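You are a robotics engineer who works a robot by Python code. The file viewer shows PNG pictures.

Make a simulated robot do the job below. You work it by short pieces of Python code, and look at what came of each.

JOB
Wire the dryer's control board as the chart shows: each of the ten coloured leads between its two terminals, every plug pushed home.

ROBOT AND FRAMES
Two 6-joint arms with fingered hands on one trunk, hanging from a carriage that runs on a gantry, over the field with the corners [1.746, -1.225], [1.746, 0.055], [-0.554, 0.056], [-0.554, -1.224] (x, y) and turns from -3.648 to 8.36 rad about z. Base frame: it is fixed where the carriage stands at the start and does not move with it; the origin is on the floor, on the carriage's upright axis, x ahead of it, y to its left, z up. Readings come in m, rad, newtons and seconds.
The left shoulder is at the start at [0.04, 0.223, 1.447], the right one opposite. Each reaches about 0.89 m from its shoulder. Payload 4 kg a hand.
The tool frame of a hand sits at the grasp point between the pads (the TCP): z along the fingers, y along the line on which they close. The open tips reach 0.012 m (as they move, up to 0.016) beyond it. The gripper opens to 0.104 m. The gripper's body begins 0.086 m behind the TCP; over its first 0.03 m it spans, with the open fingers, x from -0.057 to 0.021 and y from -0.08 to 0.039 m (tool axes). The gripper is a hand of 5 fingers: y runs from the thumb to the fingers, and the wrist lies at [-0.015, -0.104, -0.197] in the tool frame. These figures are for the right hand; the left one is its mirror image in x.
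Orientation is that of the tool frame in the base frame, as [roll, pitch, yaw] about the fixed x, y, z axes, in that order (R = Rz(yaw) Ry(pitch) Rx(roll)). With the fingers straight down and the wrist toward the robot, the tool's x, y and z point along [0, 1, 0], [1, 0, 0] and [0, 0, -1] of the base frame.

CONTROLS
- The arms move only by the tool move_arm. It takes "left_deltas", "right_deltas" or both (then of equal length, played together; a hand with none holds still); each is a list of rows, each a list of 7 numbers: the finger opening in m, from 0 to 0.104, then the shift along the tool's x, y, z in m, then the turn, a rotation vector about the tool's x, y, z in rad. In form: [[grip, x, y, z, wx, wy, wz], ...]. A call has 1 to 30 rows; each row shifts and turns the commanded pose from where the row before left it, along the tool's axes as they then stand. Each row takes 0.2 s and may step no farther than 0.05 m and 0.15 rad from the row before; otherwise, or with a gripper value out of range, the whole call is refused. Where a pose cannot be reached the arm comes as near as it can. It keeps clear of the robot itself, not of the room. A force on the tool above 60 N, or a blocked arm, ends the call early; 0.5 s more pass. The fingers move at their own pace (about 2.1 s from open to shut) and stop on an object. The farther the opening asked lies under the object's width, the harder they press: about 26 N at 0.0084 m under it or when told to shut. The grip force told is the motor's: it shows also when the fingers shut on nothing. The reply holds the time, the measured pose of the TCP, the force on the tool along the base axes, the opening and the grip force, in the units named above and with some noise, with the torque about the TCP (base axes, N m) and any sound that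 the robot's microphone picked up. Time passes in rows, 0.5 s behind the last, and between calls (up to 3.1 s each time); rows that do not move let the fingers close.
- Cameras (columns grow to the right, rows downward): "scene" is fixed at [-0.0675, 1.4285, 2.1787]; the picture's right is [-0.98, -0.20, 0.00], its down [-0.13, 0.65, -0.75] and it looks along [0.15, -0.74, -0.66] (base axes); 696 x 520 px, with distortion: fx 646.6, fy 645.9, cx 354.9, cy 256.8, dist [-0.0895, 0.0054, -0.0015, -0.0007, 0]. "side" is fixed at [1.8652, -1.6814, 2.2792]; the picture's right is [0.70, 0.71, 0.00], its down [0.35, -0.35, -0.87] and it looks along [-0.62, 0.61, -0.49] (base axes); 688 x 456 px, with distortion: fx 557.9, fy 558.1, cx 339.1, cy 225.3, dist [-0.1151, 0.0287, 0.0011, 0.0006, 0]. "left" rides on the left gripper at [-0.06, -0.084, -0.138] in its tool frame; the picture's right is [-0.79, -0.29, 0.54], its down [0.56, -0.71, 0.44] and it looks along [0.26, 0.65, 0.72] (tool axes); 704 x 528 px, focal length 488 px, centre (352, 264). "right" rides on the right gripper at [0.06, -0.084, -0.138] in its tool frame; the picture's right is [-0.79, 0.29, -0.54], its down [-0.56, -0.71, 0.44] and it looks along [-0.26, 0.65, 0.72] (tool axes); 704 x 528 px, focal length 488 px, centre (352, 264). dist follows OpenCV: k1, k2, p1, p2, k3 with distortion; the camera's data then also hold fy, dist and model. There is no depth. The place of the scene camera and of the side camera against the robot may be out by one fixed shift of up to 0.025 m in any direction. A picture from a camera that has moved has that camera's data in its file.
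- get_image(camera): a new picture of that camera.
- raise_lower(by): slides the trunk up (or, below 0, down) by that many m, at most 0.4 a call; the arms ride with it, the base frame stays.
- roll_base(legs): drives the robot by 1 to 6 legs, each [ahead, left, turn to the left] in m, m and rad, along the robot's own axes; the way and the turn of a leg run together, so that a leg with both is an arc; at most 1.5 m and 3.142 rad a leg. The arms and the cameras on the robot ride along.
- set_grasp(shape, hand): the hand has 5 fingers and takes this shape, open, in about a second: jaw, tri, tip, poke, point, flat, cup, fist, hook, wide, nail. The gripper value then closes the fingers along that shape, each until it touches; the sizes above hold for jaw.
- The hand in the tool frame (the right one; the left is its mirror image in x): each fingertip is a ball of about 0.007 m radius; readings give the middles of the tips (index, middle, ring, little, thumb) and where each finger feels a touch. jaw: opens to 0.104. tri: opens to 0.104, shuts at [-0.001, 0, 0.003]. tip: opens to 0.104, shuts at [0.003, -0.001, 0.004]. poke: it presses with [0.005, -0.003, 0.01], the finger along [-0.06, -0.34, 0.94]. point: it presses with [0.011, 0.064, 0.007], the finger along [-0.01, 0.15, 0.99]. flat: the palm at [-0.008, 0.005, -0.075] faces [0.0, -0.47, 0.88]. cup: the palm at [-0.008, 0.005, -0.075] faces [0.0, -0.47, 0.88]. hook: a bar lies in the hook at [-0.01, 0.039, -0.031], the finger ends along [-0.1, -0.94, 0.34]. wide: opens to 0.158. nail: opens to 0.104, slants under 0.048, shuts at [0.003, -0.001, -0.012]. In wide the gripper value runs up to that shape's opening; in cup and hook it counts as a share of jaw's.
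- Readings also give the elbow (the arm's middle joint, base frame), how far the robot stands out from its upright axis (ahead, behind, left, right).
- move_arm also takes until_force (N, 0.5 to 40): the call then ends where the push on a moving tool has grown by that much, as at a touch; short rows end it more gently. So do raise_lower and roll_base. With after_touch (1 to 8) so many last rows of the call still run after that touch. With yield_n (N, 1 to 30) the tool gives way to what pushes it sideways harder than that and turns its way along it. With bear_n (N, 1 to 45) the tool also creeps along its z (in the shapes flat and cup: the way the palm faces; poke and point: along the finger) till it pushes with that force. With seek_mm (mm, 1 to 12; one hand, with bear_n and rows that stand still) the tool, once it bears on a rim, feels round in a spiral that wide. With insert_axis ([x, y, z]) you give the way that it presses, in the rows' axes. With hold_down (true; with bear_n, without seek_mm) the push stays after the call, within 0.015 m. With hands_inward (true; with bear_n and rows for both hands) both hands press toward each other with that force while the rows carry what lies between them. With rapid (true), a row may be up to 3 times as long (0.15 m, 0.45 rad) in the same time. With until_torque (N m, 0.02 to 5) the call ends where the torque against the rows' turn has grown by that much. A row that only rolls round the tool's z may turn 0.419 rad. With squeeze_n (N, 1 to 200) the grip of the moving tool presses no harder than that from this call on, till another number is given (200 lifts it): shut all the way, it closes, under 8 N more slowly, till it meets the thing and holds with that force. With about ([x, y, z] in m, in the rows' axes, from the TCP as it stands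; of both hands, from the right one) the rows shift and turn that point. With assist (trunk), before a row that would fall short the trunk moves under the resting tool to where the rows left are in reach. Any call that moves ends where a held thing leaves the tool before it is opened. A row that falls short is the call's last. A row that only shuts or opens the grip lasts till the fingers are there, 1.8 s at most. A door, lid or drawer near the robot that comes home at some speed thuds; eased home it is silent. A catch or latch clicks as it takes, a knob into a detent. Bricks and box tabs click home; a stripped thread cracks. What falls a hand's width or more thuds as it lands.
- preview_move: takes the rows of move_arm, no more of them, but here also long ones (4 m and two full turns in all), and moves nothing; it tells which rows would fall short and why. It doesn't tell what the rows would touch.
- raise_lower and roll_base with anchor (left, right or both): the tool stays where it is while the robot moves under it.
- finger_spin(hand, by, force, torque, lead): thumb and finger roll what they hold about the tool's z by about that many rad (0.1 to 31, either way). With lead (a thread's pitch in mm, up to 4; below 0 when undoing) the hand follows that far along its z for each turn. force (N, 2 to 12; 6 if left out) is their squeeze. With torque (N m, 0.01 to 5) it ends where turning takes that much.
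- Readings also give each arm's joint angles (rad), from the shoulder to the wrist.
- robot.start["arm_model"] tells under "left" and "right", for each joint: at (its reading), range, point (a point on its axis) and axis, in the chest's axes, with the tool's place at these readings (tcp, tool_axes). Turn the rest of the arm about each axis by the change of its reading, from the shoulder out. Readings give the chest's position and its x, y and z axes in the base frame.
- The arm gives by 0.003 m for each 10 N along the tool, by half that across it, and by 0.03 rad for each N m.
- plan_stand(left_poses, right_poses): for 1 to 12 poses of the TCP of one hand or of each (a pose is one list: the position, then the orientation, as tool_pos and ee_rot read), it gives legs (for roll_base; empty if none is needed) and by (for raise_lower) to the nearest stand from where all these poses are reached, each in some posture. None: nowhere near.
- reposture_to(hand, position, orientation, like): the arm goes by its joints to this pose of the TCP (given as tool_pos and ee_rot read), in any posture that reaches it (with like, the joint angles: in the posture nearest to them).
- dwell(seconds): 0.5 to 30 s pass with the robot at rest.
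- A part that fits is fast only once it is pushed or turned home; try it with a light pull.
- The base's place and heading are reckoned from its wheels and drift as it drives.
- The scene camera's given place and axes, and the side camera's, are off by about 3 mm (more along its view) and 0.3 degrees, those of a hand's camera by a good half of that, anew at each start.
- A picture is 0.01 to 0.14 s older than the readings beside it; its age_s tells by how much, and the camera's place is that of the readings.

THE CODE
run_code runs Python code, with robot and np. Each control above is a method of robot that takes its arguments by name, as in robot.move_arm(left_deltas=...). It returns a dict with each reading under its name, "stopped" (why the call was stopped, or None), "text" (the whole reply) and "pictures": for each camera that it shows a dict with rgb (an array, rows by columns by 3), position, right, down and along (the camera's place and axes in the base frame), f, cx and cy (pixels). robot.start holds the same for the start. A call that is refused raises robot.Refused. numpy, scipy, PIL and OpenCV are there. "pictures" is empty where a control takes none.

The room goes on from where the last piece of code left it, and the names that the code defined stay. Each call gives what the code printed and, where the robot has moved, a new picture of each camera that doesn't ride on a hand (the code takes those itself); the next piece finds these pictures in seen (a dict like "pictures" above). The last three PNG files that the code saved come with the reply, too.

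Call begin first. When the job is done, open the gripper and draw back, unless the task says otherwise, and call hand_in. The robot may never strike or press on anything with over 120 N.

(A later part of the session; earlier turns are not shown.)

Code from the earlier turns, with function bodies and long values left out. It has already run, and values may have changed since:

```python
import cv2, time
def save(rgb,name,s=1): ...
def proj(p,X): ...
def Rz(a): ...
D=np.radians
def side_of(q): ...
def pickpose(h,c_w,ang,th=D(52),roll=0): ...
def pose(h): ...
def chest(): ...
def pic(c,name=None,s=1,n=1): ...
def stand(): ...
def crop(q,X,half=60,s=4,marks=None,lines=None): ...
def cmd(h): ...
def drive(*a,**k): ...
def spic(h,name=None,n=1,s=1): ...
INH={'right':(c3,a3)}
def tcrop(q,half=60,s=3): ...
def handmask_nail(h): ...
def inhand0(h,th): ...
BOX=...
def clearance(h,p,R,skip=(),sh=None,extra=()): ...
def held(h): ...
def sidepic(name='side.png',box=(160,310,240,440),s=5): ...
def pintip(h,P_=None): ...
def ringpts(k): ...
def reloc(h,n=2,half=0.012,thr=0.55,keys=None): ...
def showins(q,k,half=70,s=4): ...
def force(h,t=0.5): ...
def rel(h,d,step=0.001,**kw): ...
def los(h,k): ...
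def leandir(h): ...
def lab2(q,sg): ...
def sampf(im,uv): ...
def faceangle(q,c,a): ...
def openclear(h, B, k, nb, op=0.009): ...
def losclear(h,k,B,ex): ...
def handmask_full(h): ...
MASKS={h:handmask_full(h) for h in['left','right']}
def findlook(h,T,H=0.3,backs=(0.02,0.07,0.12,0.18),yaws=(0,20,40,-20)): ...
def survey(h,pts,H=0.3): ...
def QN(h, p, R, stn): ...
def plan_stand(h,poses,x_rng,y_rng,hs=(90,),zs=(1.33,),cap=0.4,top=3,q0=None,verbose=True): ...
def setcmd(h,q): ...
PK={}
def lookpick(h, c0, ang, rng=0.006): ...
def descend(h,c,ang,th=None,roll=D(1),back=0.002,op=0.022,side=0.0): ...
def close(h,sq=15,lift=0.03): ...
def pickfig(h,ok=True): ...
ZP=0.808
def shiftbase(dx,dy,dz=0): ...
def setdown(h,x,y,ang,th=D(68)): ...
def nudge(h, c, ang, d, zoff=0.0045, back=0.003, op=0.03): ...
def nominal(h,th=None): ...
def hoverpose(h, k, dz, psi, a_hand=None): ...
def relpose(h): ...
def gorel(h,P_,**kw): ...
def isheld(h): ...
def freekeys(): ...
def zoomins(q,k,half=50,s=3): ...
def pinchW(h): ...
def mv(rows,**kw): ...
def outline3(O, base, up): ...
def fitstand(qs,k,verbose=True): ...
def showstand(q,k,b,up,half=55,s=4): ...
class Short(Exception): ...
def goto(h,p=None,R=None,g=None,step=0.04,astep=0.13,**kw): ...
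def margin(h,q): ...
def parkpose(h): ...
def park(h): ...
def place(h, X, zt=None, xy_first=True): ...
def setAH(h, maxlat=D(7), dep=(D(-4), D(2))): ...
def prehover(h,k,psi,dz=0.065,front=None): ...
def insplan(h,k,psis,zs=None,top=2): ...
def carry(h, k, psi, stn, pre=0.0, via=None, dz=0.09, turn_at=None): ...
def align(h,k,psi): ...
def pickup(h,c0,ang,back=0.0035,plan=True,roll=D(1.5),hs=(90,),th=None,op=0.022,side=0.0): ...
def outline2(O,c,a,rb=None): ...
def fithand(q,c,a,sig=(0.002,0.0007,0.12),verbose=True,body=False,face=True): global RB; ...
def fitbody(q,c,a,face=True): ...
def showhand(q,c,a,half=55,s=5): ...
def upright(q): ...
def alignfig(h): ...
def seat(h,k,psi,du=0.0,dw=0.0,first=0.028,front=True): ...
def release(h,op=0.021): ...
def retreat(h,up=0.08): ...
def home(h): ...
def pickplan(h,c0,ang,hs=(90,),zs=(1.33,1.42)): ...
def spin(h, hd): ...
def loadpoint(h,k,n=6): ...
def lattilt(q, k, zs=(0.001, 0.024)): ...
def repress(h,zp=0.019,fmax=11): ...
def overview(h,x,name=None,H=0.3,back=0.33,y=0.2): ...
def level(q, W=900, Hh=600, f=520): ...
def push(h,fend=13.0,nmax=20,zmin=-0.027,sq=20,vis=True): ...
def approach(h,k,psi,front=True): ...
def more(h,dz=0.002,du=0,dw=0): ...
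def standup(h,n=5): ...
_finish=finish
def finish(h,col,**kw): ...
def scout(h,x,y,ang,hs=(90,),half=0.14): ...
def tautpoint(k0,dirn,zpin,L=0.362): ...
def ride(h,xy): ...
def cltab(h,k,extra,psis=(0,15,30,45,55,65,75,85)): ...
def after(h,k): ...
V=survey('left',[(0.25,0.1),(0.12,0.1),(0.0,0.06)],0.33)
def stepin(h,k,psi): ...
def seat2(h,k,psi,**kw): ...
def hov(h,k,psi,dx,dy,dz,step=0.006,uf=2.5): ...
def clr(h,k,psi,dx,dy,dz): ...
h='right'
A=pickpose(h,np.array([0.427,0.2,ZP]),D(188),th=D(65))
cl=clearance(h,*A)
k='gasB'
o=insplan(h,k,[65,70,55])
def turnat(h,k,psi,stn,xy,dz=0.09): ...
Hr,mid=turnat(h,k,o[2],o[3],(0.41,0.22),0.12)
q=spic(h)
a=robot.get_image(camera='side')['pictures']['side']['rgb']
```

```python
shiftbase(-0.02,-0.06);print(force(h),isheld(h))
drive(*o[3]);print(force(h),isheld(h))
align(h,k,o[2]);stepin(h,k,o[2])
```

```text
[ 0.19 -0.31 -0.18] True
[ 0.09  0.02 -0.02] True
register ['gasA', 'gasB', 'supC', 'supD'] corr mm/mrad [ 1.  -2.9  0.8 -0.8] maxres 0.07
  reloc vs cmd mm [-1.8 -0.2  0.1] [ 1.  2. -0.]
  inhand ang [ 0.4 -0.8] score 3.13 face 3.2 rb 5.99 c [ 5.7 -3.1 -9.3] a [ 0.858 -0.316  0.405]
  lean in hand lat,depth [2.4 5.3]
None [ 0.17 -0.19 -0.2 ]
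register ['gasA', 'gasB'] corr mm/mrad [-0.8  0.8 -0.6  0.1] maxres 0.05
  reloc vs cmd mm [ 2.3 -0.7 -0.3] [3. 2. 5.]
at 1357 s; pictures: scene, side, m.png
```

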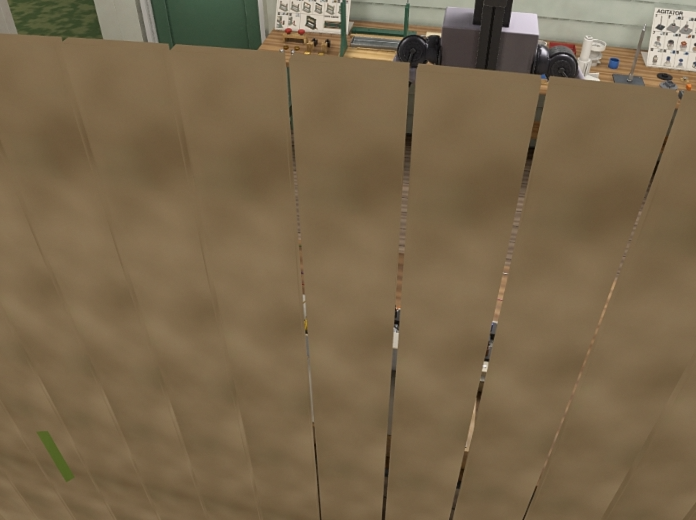

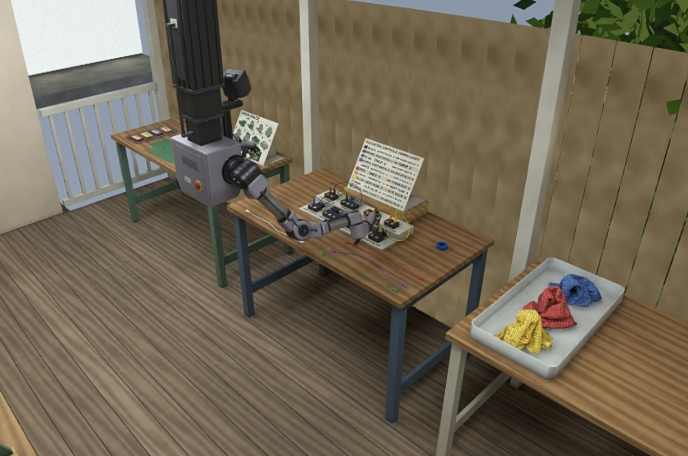

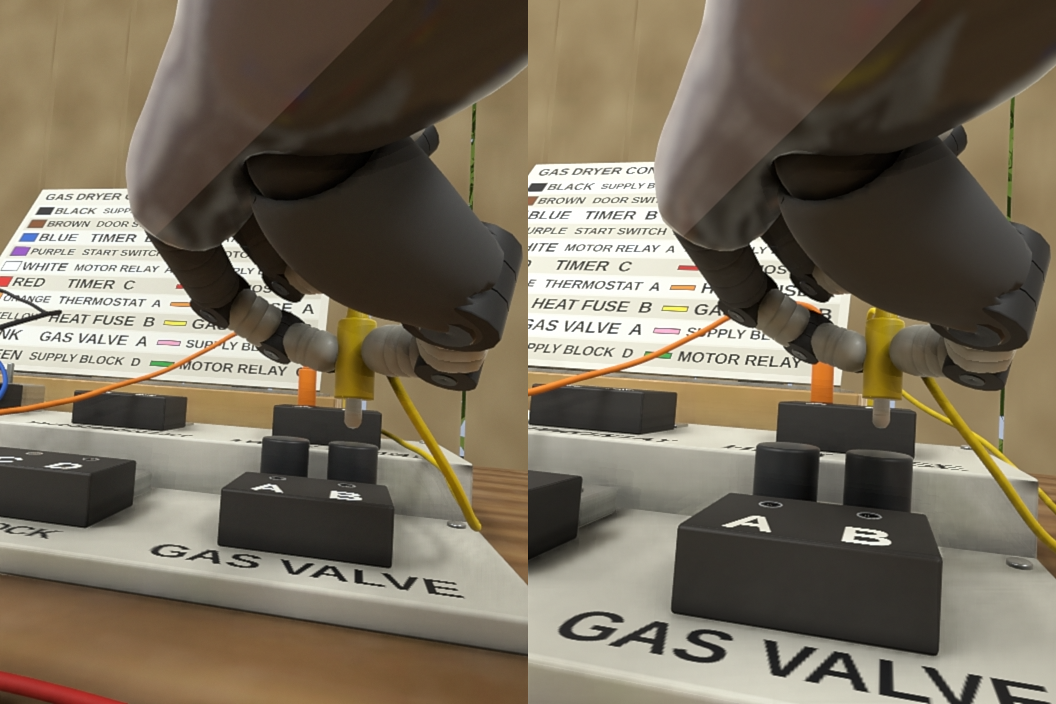

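```python
seat2(h,k,o[2])
```

```text
clearance [(3, 'thumb', 'gas'), (7, 'tips', 'gas'), (11, 'index', 'gas_part'), (15, 'cam', 'table')]
register ['gasA', 'gasB'] corr mm/mrad [ 1.4 -1.4 -0.4 -0.2] maxres 0.14
  reloc vs cmd mm [-0.1  0.6 -0.2] [-5. -4. -5.]
  inhand ang [ 0.9 -0.7] score 3.12 face 4.3 rb 6.37 c [ 5.3 -3.5 -9.3] a [ 0.86  -0.328  0.39 ]
  seat force u,w,z [ 0.  -0.6  1.7] F0 [-0.55 -0.3   0.05] tilt u,w deg [-9.3 -0.6] slip -0.5 tip [ 0.3  0.8 -4.4]
at 1362 s; pictures: scene, side, m.png
```

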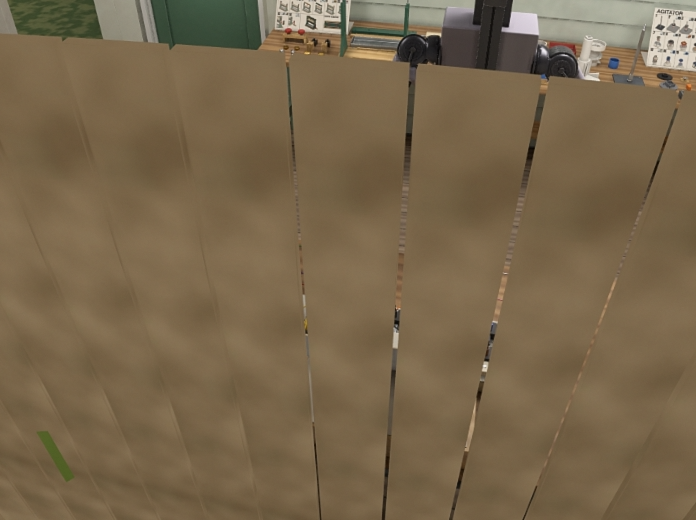

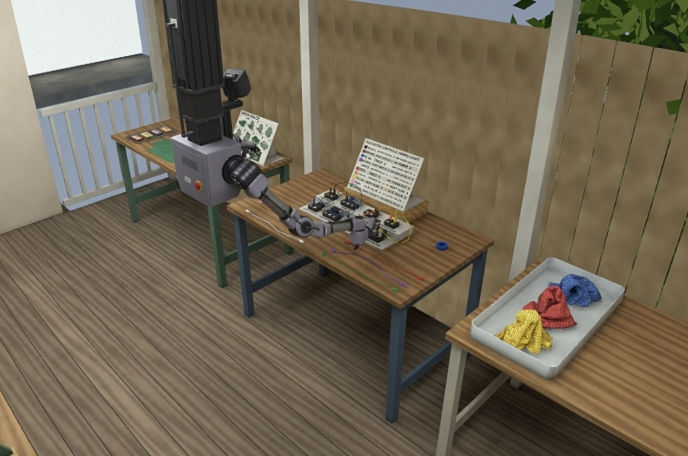

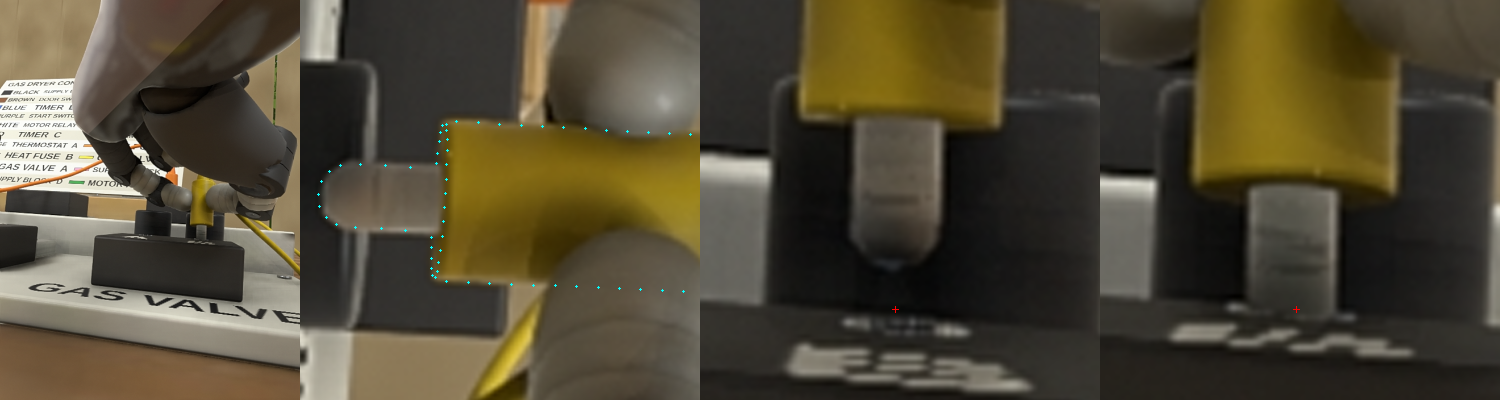

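```python
ims=[]
for q in (PK['qa'],PK['seat'][2]):
    im=np.array(q['rgb']).copy()
    t=np.linspace(0,2*np.pi,24)
    for x in (0.2556,0.2857):
        for z,col in((0.853,(255,0,0)),):
            for uv in proj(q,np.stack([x+0.0115*np.cos(t),0.200+0.0115*np.sin(t),np.full(24,z)],1)): im[int(round(uv[1])),int(round(uv[0]))]=col
    q_=dict(q);q_['rgb']=im;ims.append(np.ascontiguousarray(np.rot90(crop(q_,np.array([0.27,0.2,0.85]),90,3),1)))
save(np.hstack(ims),'m.png')
i=[b[0] for b in BOX].index('gas_part');BOX[i]=('gas_part',0.244,0.2975,0.1885,0.2115,0.853)
print(clearance(h,*hoverpose(h,k,-0.011,D(o[2]))))
for hh,ps in(('right',65),('right',55),('right',70)): print('gasA',ps,clearance(hh,*hoverpose(hh,'gasA',-0.011,D(ps))))
```

```text
{'tips': (7, 'gas'), 'index': (7, 'gas_part'), 'thumb': (2, 'gas'), 'curl': (23, 'gas_part'), 'palm': (40, 'gas'), 'cam': (14, 'table'), 'wrist': (64, 'table'), 'stalk': (37, 'table')}
gasA 65 {'tips': (7, 'gas'), 'index': (15, 'gas_part'), 'thumb': (2, 'gas'), 'curl': (25, 'gas_part'), 'palm': (43, 'gas'), 'cam': (14, 'table'), 'wrist': (64, 'table'), 'stalk': (37, 'table')}
gasA 55 {'tips': (7, 'gas'), 'index': (11, 'gas_part'), 'thumb': (2, 'gas'), 'curl': (23, 'gas_part'), 'palm': (44, 'gas'), 'cam': (14, 'table'), 'wrist': (64, 'table'), 'stalk': (37, 'table')}
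gasA 70 {'tips': (7, 'gas'), 'index': (15, 'gas'), 'thumb': (2, 'gas'), 'curl': (26, 'gas_part'), 'palm': (43, 'gas'), 'cam': (14, 'table'), 'wrist': (64, 'table'), 'stalk': (37, 'table')}
at 1362 s; pictures: m.png
```

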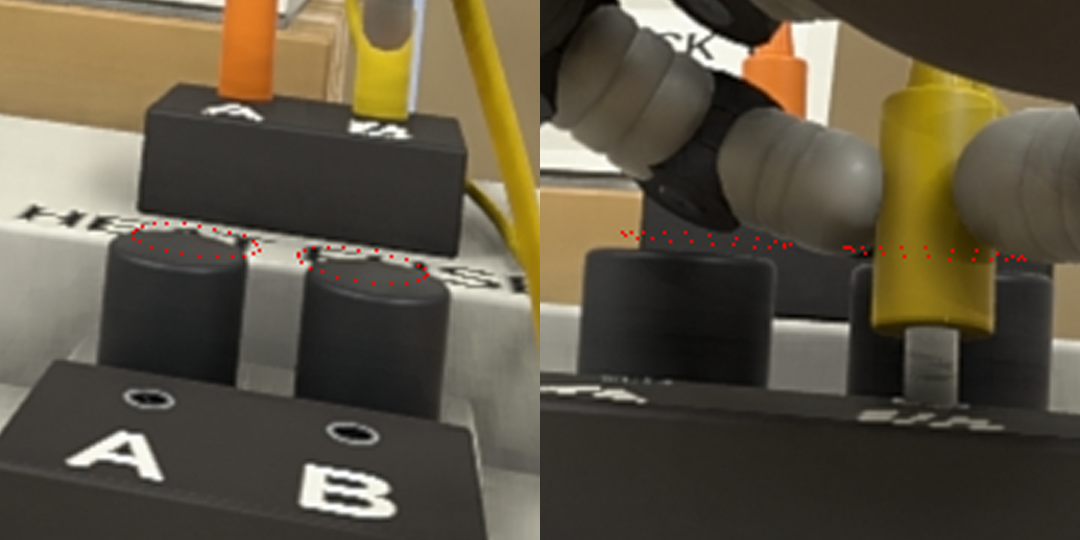

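```python
finish(h,'yellow')
```

```text
standup t(-9,-1) F(-0.3,-0.4,1.6) | t(-7,-2) F(-0.1,-0.9,2.5) | t(-6,-1) F(1.7,-0.7,2.7) | t(-4,-1) F(2.1,-0.2,3.5) | t(-3,-0) F(1.7,0.4,3.7)
d3.9 F(2,-1,5.1) t(-1,-1) | d3.7 F(3,0,5.3) t(-1,0) | d5.7 F(4,-1,7.2) t(-0,-0) | d5.0 F(2,-0,8.3) t(-1,-1) | d6.9 F(3,0,10.2) t(-2,-1) | d7.2 F(2,0,10.8) t(0,-1) | d9.2 F(3,-1,8.8) t(0,-1) | d10.1 F(1,-2,10.1) t(0,1) | d10.3 F(1,-2,11.4) t(0,1) | d11.3 F(-1,1,16.9) t(0,1)
  side lean 1.1
at 1387 s; pictures: scene, side, m.png
```

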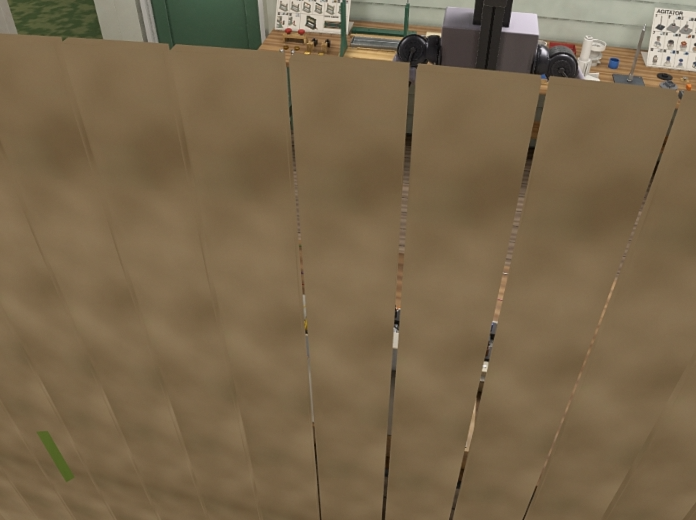

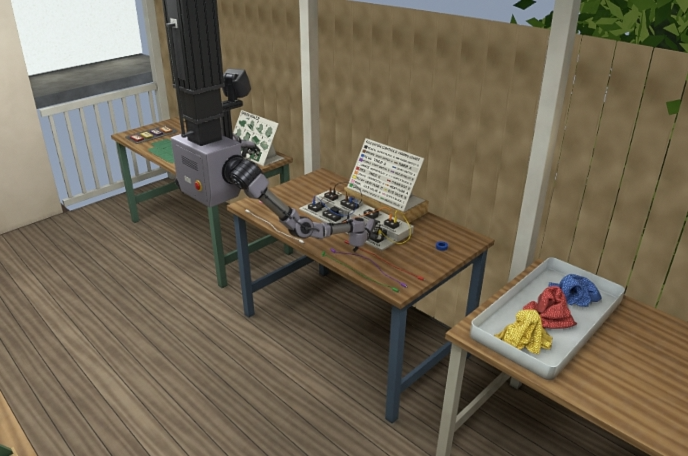

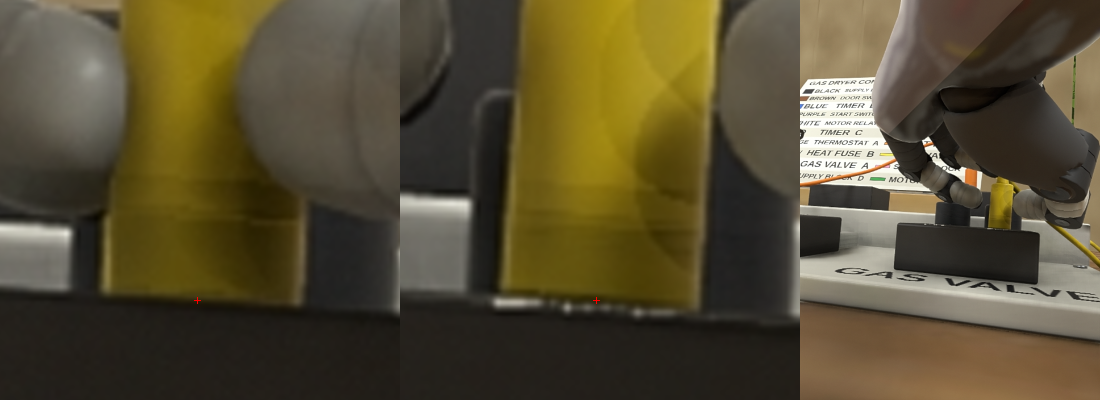

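```python
after(h,k)
pickup('right',(0.181,0.040),D(183),th=D(63))
```

```text
gasB base mm [ 1.5 -0.2 -0.9] lean x,y deg [ 3.4 -0.9] 3.4
  stand [-0.13 -0.56  1.57  1.33] margin 0.4 q [ 0.38  0.23  0.    1.16  0.61 -0.95  0.15]
  stand [-0.2  -0.56  1.57  1.33] margin 0.53 q [ 0.45  0.36  0.    1.01  0.8  -0.94  0.01]
plug [0.183  0.0378 0.808 ] 183.2 6.5
STOPPED: stopped in row 10 (right hand): the force on the tool changed by as much as was asked; the commanded pose now lies on the row's line, as far along as the tool got
  F [0.5, -0.7, 1.4] w 0.0223 gf 0.0 tips [0.0072, 0.0163, -0.0118] [0.0019, -0.0196, -0.0132] [('right_touch', [None, None, None, None, [-0.0039, -0.0131, -0.0061]])]
  tips z 0.8088 0.8097
  F [-0.4, -0.1, 3.8] w 0.007 gf 14.9 tips [0.0074, 0.008, -0.0121] [0.0001, -0.014, -0.0138] [('right_touch', [[0.0047, 0.0031, -0.0113], None, None, None, [0.0009, -0.0078, -0.0086]])]
  F [0.5, -0.4, 0.3] w 0.0066 gf 6.7 tips [0.0074, 0.008, -0.0121] [0.0, -0.0142, -0.0131] [('right_touch', [[0.0051, 0.0038, -0.0102], None, None, None, [0.0012, -0.0075, -0.0103]])]
  inhand ang [ 3.4 -2.4] score 3.17 face 3.3 rb 6.12 c [  4.5  -3.  -10.6] a [ 0.873 -0.283  0.398]
at 1417 s; pictures: scene, side, a.png, m.png
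```

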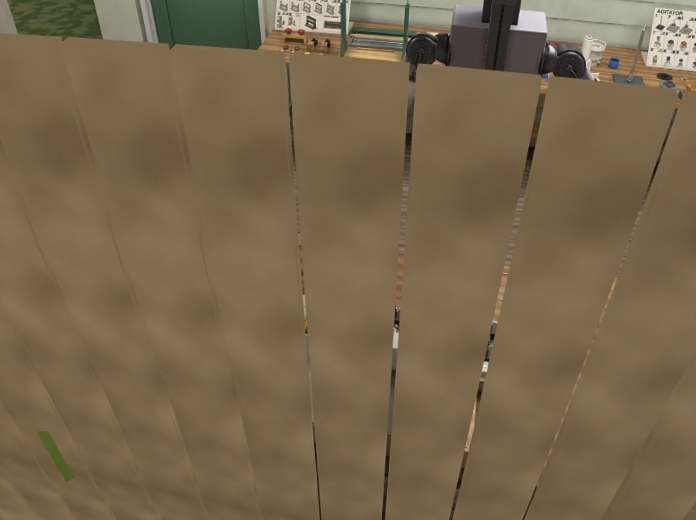

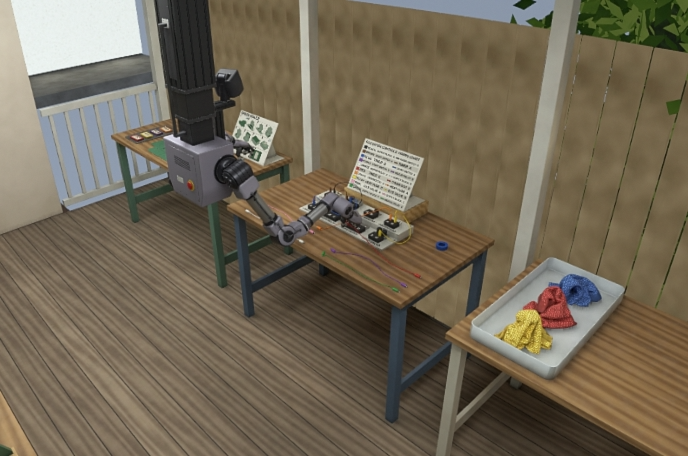

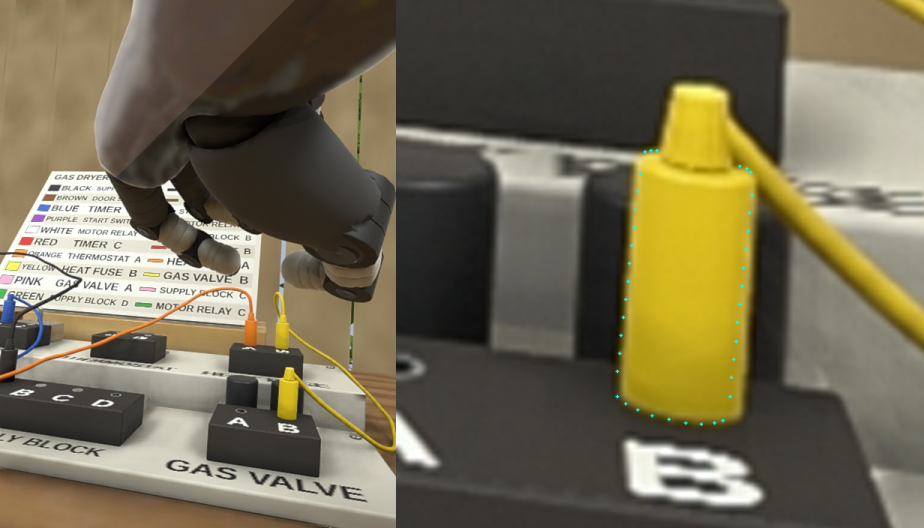

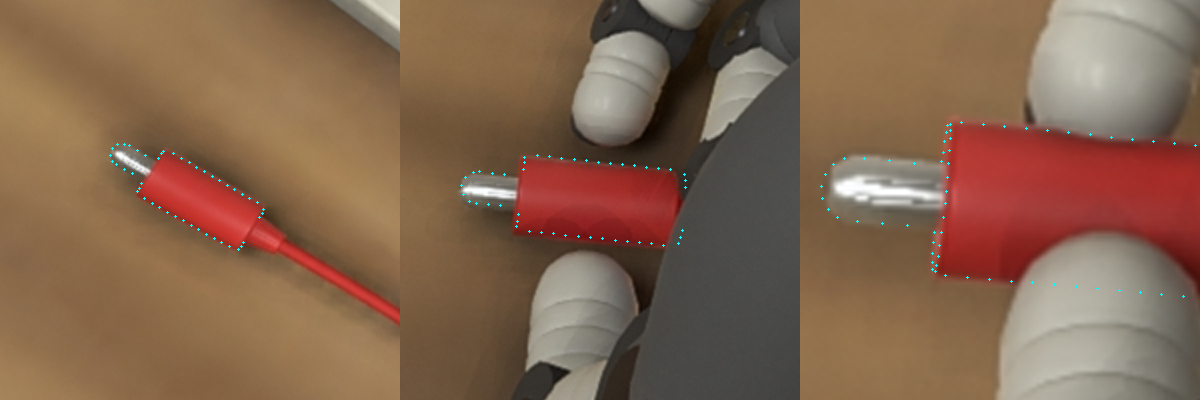

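```python
HUE={'orange':(8,17,140,120),'red':(176,4,140,90),'blue':(103,118,120,60),'yellow':(22,32,150,110),'purple':(128,150,70,60),'pink':(160,176,50,130),'green':(50,80,110,60)}
def cmask(q,col):
    hsv=cv2.cvtColor(np.asarray(q['rgb']).astype(np.uint8),cv2.COLOR_RGB2HSV);H_,S_,V_=hsv[...,0].astype(int),hsv[...,1],hsv[...,2];a,b,s,v=HUE[col]
    m=((H_>=a)&(H_<=b)) if a<b else ((H_>=a)|(H_<=b))
    if col=='orange': s=185;v=140
    return (m&(S_>s)&(V_>v)).astype(np.uint8)
def carve(qs,col,box,res=0.003,need=None):
    g=np.stack(np.meshgrid(*[np.arange(box[2*i],box[2*i+1],res) for i in range(3)],indexing='ij'),-1).reshape(-1,3);hit=np.zeros(len(g));miss=np.zeros(len(g))
    for q in qs:
        m=cv2.dilate(cmask(q,col),np.ones((5,5),np.uint8));uv=np.round(proj(q,g)).astype(int);ok=(uv[:,0]>=0)&(uv[:,0]<704)&(uv[:,1]>=0)&(uv[:,1]<528)&((g-q['position'])@q['along']>0.03)
        u=uv[:,0].clip(0,703);v=uv[:,1].clip(0,527);M=MASKS[side_of(q)][v,u]>0;on=ok&(m[v,u]>0)
        hit+=on;miss+=ok&M&~on
    return g[(hit>=(need or 2))&(miss==0)]
P=carve([PK['qret'],PK['qa']]+V,'orange',(-0.03,0.28,0.03,0.36,0.80,0.98))
for x in np.arange(-0.02,0.27,0.02):
    s=P[abs(P[:,0]-x)<0.004]
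    if len(s): print(round(x,2),len(s),np.median(s,0).round(3),s.std(0).round(3))
save(np.hstack([cmask(PK['qret'],'orange')*255,cmask(V[1],'orange')*255]),'m.png')
```

```text
-0.02 7 [-0.018  0.039  0.8  ] [0.001 0.003 0.002]
0.0 90 [-0.     0.039  0.821] [0.002 0.004 0.015]
0.02 67 [0.021 0.072 0.818] [0.002 0.006 0.008]
0.04 11 [0.039 0.099 0.83 ] [0.    0.002 0.005]
0.06 46 [0.06  0.135 0.838] [0.002 0.004 0.008]
0.08 20 [0.081 0.177 0.848] [0.002 0.007 0.003]
0.1 19 [0.099 0.342 0.863] [0.001 0.065 0.004]
0.12 21 [0.12  0.237 0.866] [0.002 0.03  0.003]
0.14 13 [0.141 0.258 0.878] [0.002 0.004 0.002]
0.16 6 [0.159 0.267 0.887] [0.001 0.003 0.001]
0.18 17 [0.18  0.282 0.902] [0.003 0.005 0.002]
0.2 15 [0.201 0.288 0.917] [0.002 0.004 0.001]
0.22 8 [0.22  0.293 0.923] [0.002 0.003 0.   ]
0.24 21 [0.24  0.291 0.923] [0.002 0.014 0.002]
0.26 270 [0.258 0.285 0.881] [0.001 0.027 0.013]
at 1417 s; pictures: m.png
```

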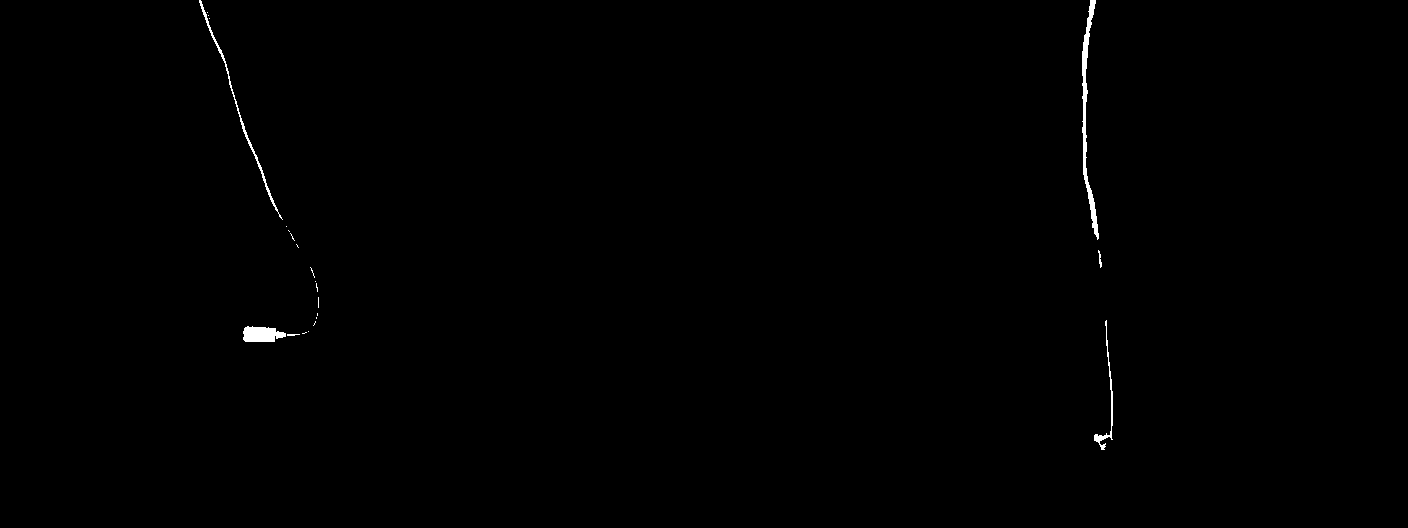

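```python
h='right';k='thermoB'
print(pintip(h))
ride(h,(-0.11,0.03))
o=insplan(h,k,[70,65,75])
carry(h,k,o[2],o[3],turn_at=(0.06,0.06))
align(h,k,o[2]);save(upright(PK['qa']),'a.png')
```

```text
[0.1596 0.0331 0.9168]
  psi 70 stand [-0.19 -0.35  1.57  1.33] margin 0.42 q [ 0.21  0.27  0.    1.42  1.14 -0.47 -1.97]
  psi 70 stand [-0.19 -0.41  1.57  1.33] margin 0.39 q [ 0.43  0.24  0.    1.13  1.27 -0.48 -2.16]
  turned at [0.0564 0.0618 0.9797] [-0.021  0.365  0.     1.936  0.723 -0.583 -1.395]
register ['thermoA', 'timerC'] corr mm/mrad [-2.5  0.3 -0.  -0.4] maxres 0.04
  reloc vs cmd mm [ 0.  -0.7  1.2] [ 1.  0. -4.]
  inhand ang [1.4 0.9] score 3.65 face 4.1 rb 6.13 c [  4.7  -3.4 -11. ] a [ 0.886 -0.269  0.377]
  lean in hand lat,depth [-1.1  5.8]
at 1432 s; pictures: scene, side, a.png
```

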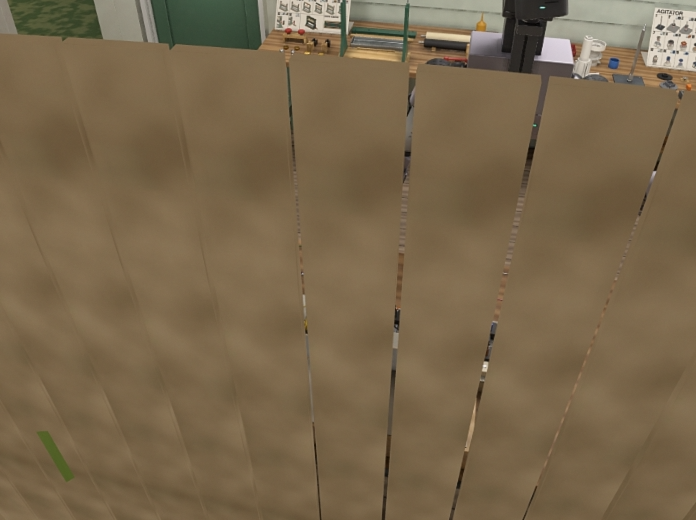

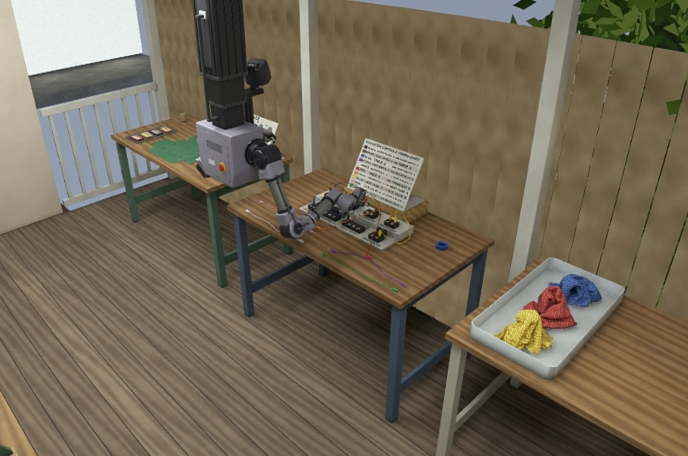

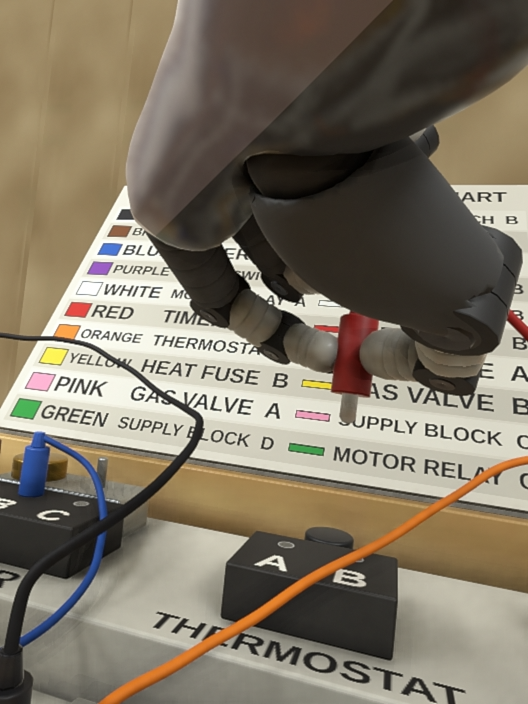

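```python
for d in [(0,0.02,0.05),(0,0.02,0.012),(0,0,0.014)]: print(d,clr(h,k,o[2],*d))
q1=hov(h,k,o[2],0,0.02,0.055,step=0.01,uf=3)
q2=hov(h,k,o[2],0,0.02,0.016,step=0.006,uf=3)
q3=hov(h,k,o[2],0,0.0,0.016,step=0.006,uf=3);print(force(h))
save(np.hstack([upright(x)[200:] for x in (q1,q2,q3)]),'m.png')
```

```text
(0, 0.02, 0.05) [(59, 'thumb', 'thermo_part'), (61, 'tips', 'thermo_part')]
(0, 0.02, 0.012) [(23, 'tips', 'thermo_part'), (24, 'thumb', 'thermo_part')]
(0, 0, 0.014) [(27, 'thumb', 'thermo'), (27, 'tips', 'thermo_part')]
[-0.14 -0.1  -0.06]
at 1442 s; pictures: scene, side, m.png
```

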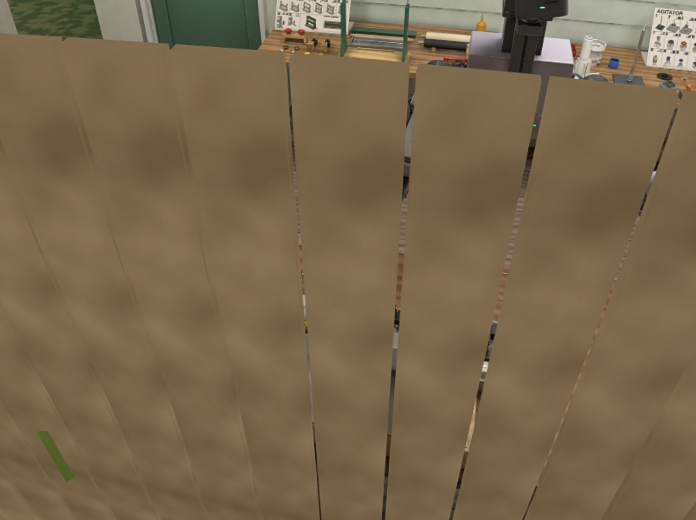

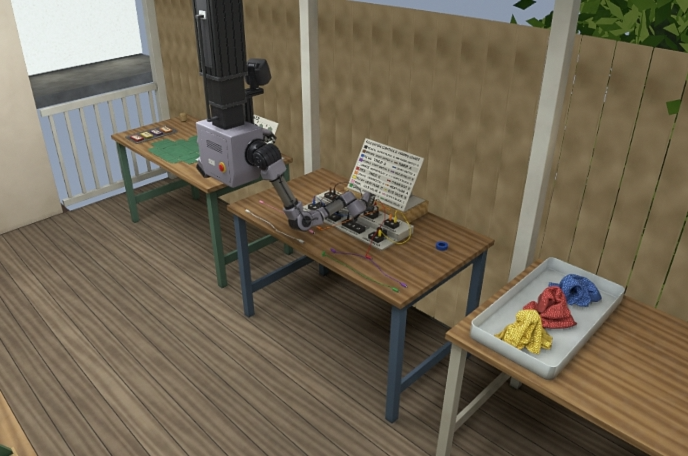

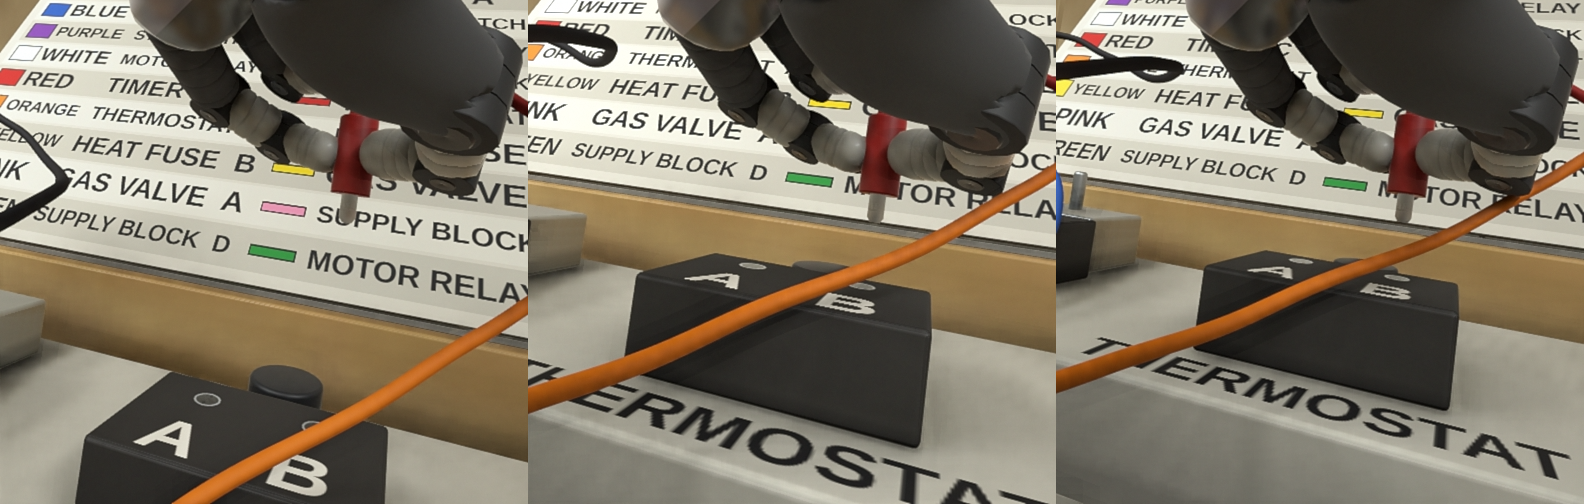

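```python
hov(h,k,o[2],0,0.0,0.022);reloc(h,keys=freekeys())
seat2(h,k,o[2])
```

```text
register ['thermoA', 'thermoB'] corr mm/mrad [ 0.5 -0.3 -0.6  0. ] maxres 0.03
  reloc vs cmd mm [-0.7  1.5  0.7] [1. 2. 3.]
  clearance [(3, 'thumb', 'thermo'), (6, 'tips', 'thermo'), (9, 'index', 'thermo_part'), (17, 'cam', 'sup')]
register: no rings
  inhand ang [0.5 1.9] score 3.58 face 3.9 rb 6.12 c [  4.8  -3.6 -10.7] a [ 0.898 -0.238  0.37 ]
  seat force u,w,z [0.3 0.2 2.6] F0 [ 0.05 -0.11 -0.26] tilt u,w deg [-6.  -3.2] slip -1.0 tip [ 0.4 -0.6 -2.6]
at 1448 s; pictures: scene, side, m.png
```

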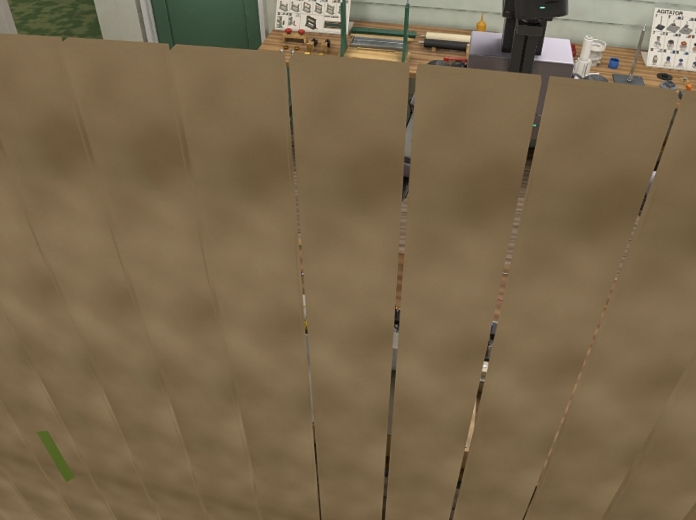

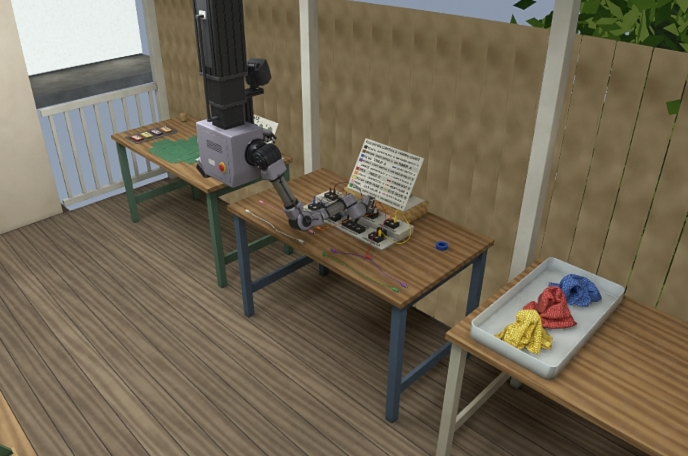

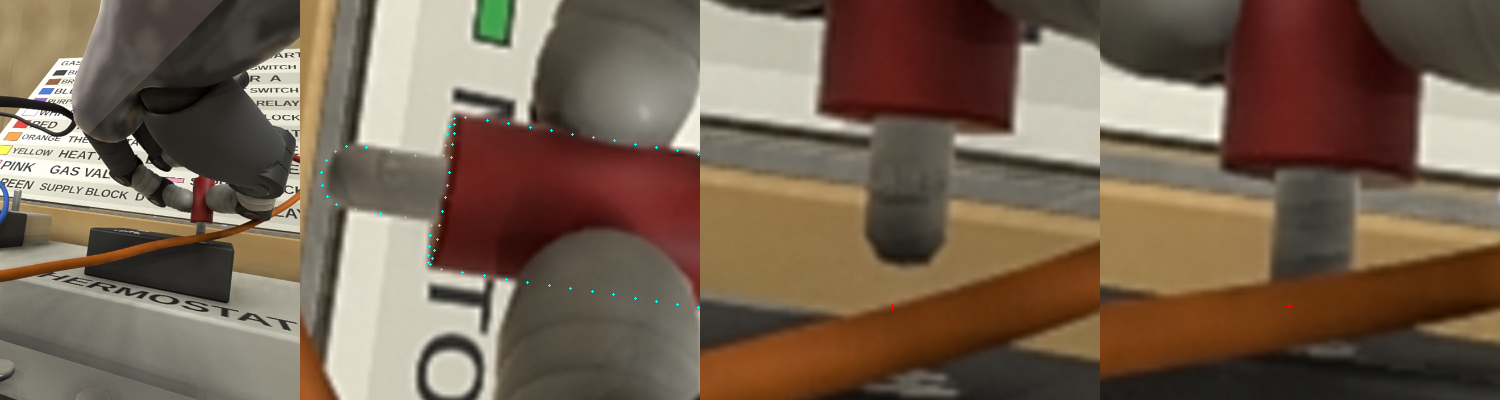

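```python
more(h)
```

```text
force u,w,z [0.1 1.3 2.4] tilt [-3.6 -0.8]
at 1450 s; pictures: scene, side, m.png
```

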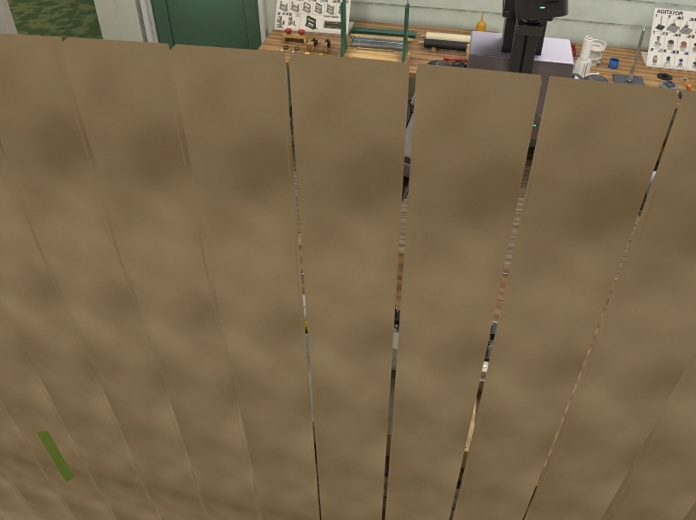

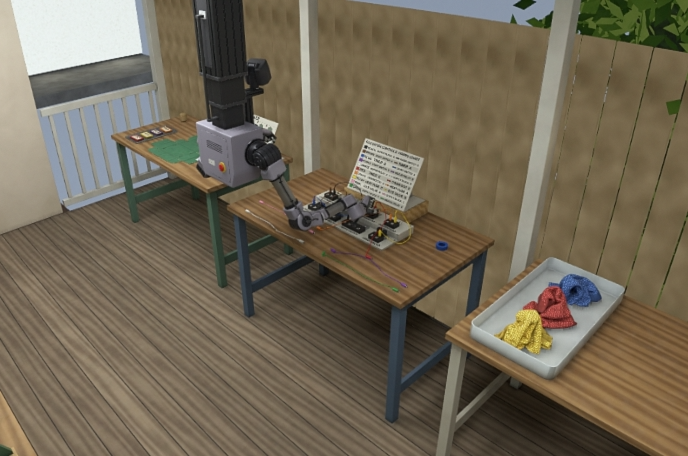

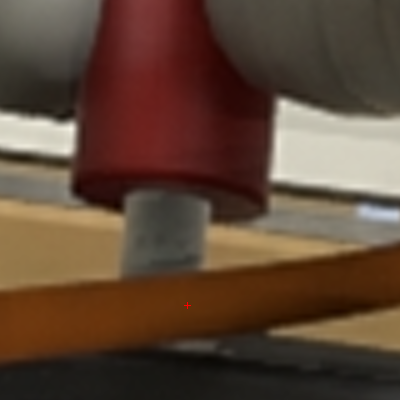

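```python
q=pic(h,n=2);c,a=INH[h];Rt=q['tool'][1];u,w=PK['u'],PK['w'];ims=[]
for t in (0,6,12):
    a0=Rt.T@(Rt@a-D(t)*u);a0/=np.linalg.norm(a0)
    c2,a2=fitbody(q,c,a0);aw=Rt@a2;print(t,np.degrees([aw@u,aw@w]).round(1),(c2*1e3).round(1));ims.append(showhand(q,c2,a2,50,4))
save(np.hstack(ims),'m.png')
```

```text
0 [-3.1 -1. ] [  3.6  -3.6 -11. ]
6 [-12.3  -0.4] [  3.2  -3.5 -11. ]
12 [ 9.8 -0.5] [  3.2  -3.5 -10.9]
at 1450 s; pictures: m.png
```

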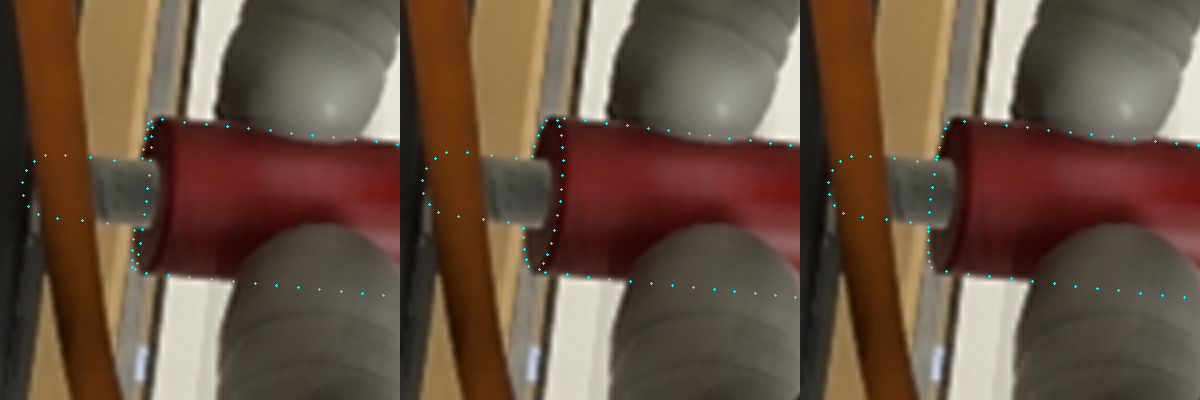

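```python
a0=Rt.T@(Rt@a-D(6)*u);INH[h]=fitbody(q,c,a0/np.linalg.norm(a0))
standup(h,n=6);q=pic(h,n=2);save(np.hstack([showhand(q,*INH[h],50,4),zoomins(q,k,40,5)]),'m.png')
```

```text
standup t(-12,-0) F(-0.4,1.1,2.2) | t(-11,-0) F(1.2,1.5,2.9) | t(-8,-0) F(2.0,2.3,3.1) | t(-5,0) F(2.0,2.4,3.7) | t(-3,-1) F(2.8,1.9,4.4) | t(1,0) F(3.3,2.1,3.1)
at 1456 s; pictures: scene, side, m.png
```

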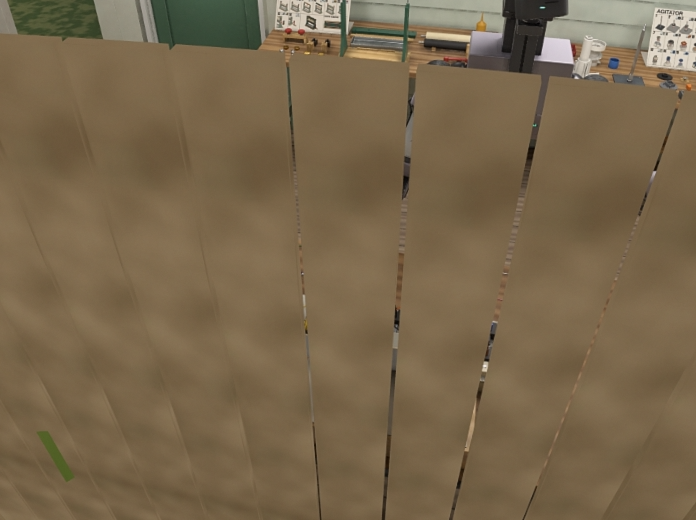

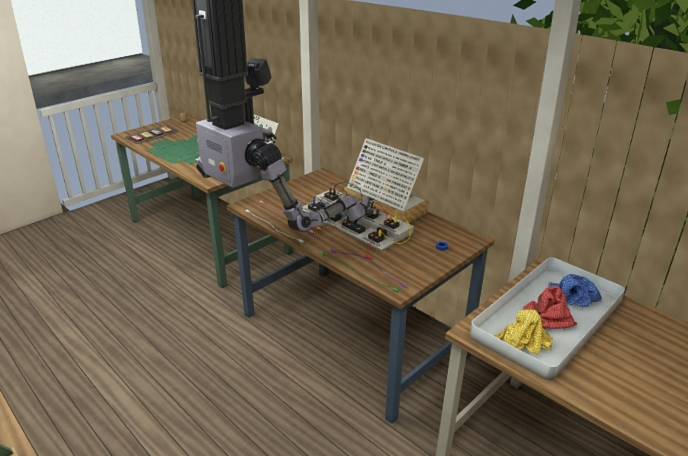

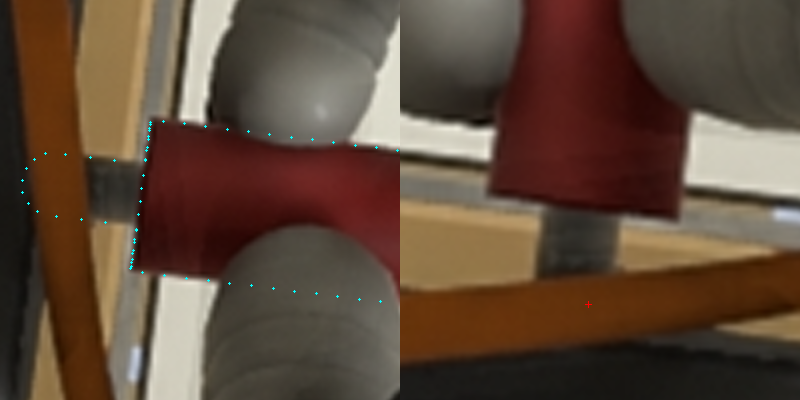

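```python
_finish(h,'red')
```

```text
d5.5 F(2,2,4.7) t(1,0) | d5.2 F(2,3,5.8) t(-1,-1) | d5.8 F(3,3,7.0) t(-1,-1) | d5.9 F(3,3,7.7) t(0,-2) | d7.2 F(2,3,10.2) t(-0,-2) | d7.9 F(2,2,11.7) t(0,-2) | d11.3 F(2,2,8.1) t(0,-3) | d11.5 F(1,3,9.5) t(0,-7) | d11.9 F(-0,6,12.8) t(0,-7) | d12.4 F(1,5,14.8) t(0,-4)
  side lean -1.9
at 1476 s; pictures: scene, side, m.png
```

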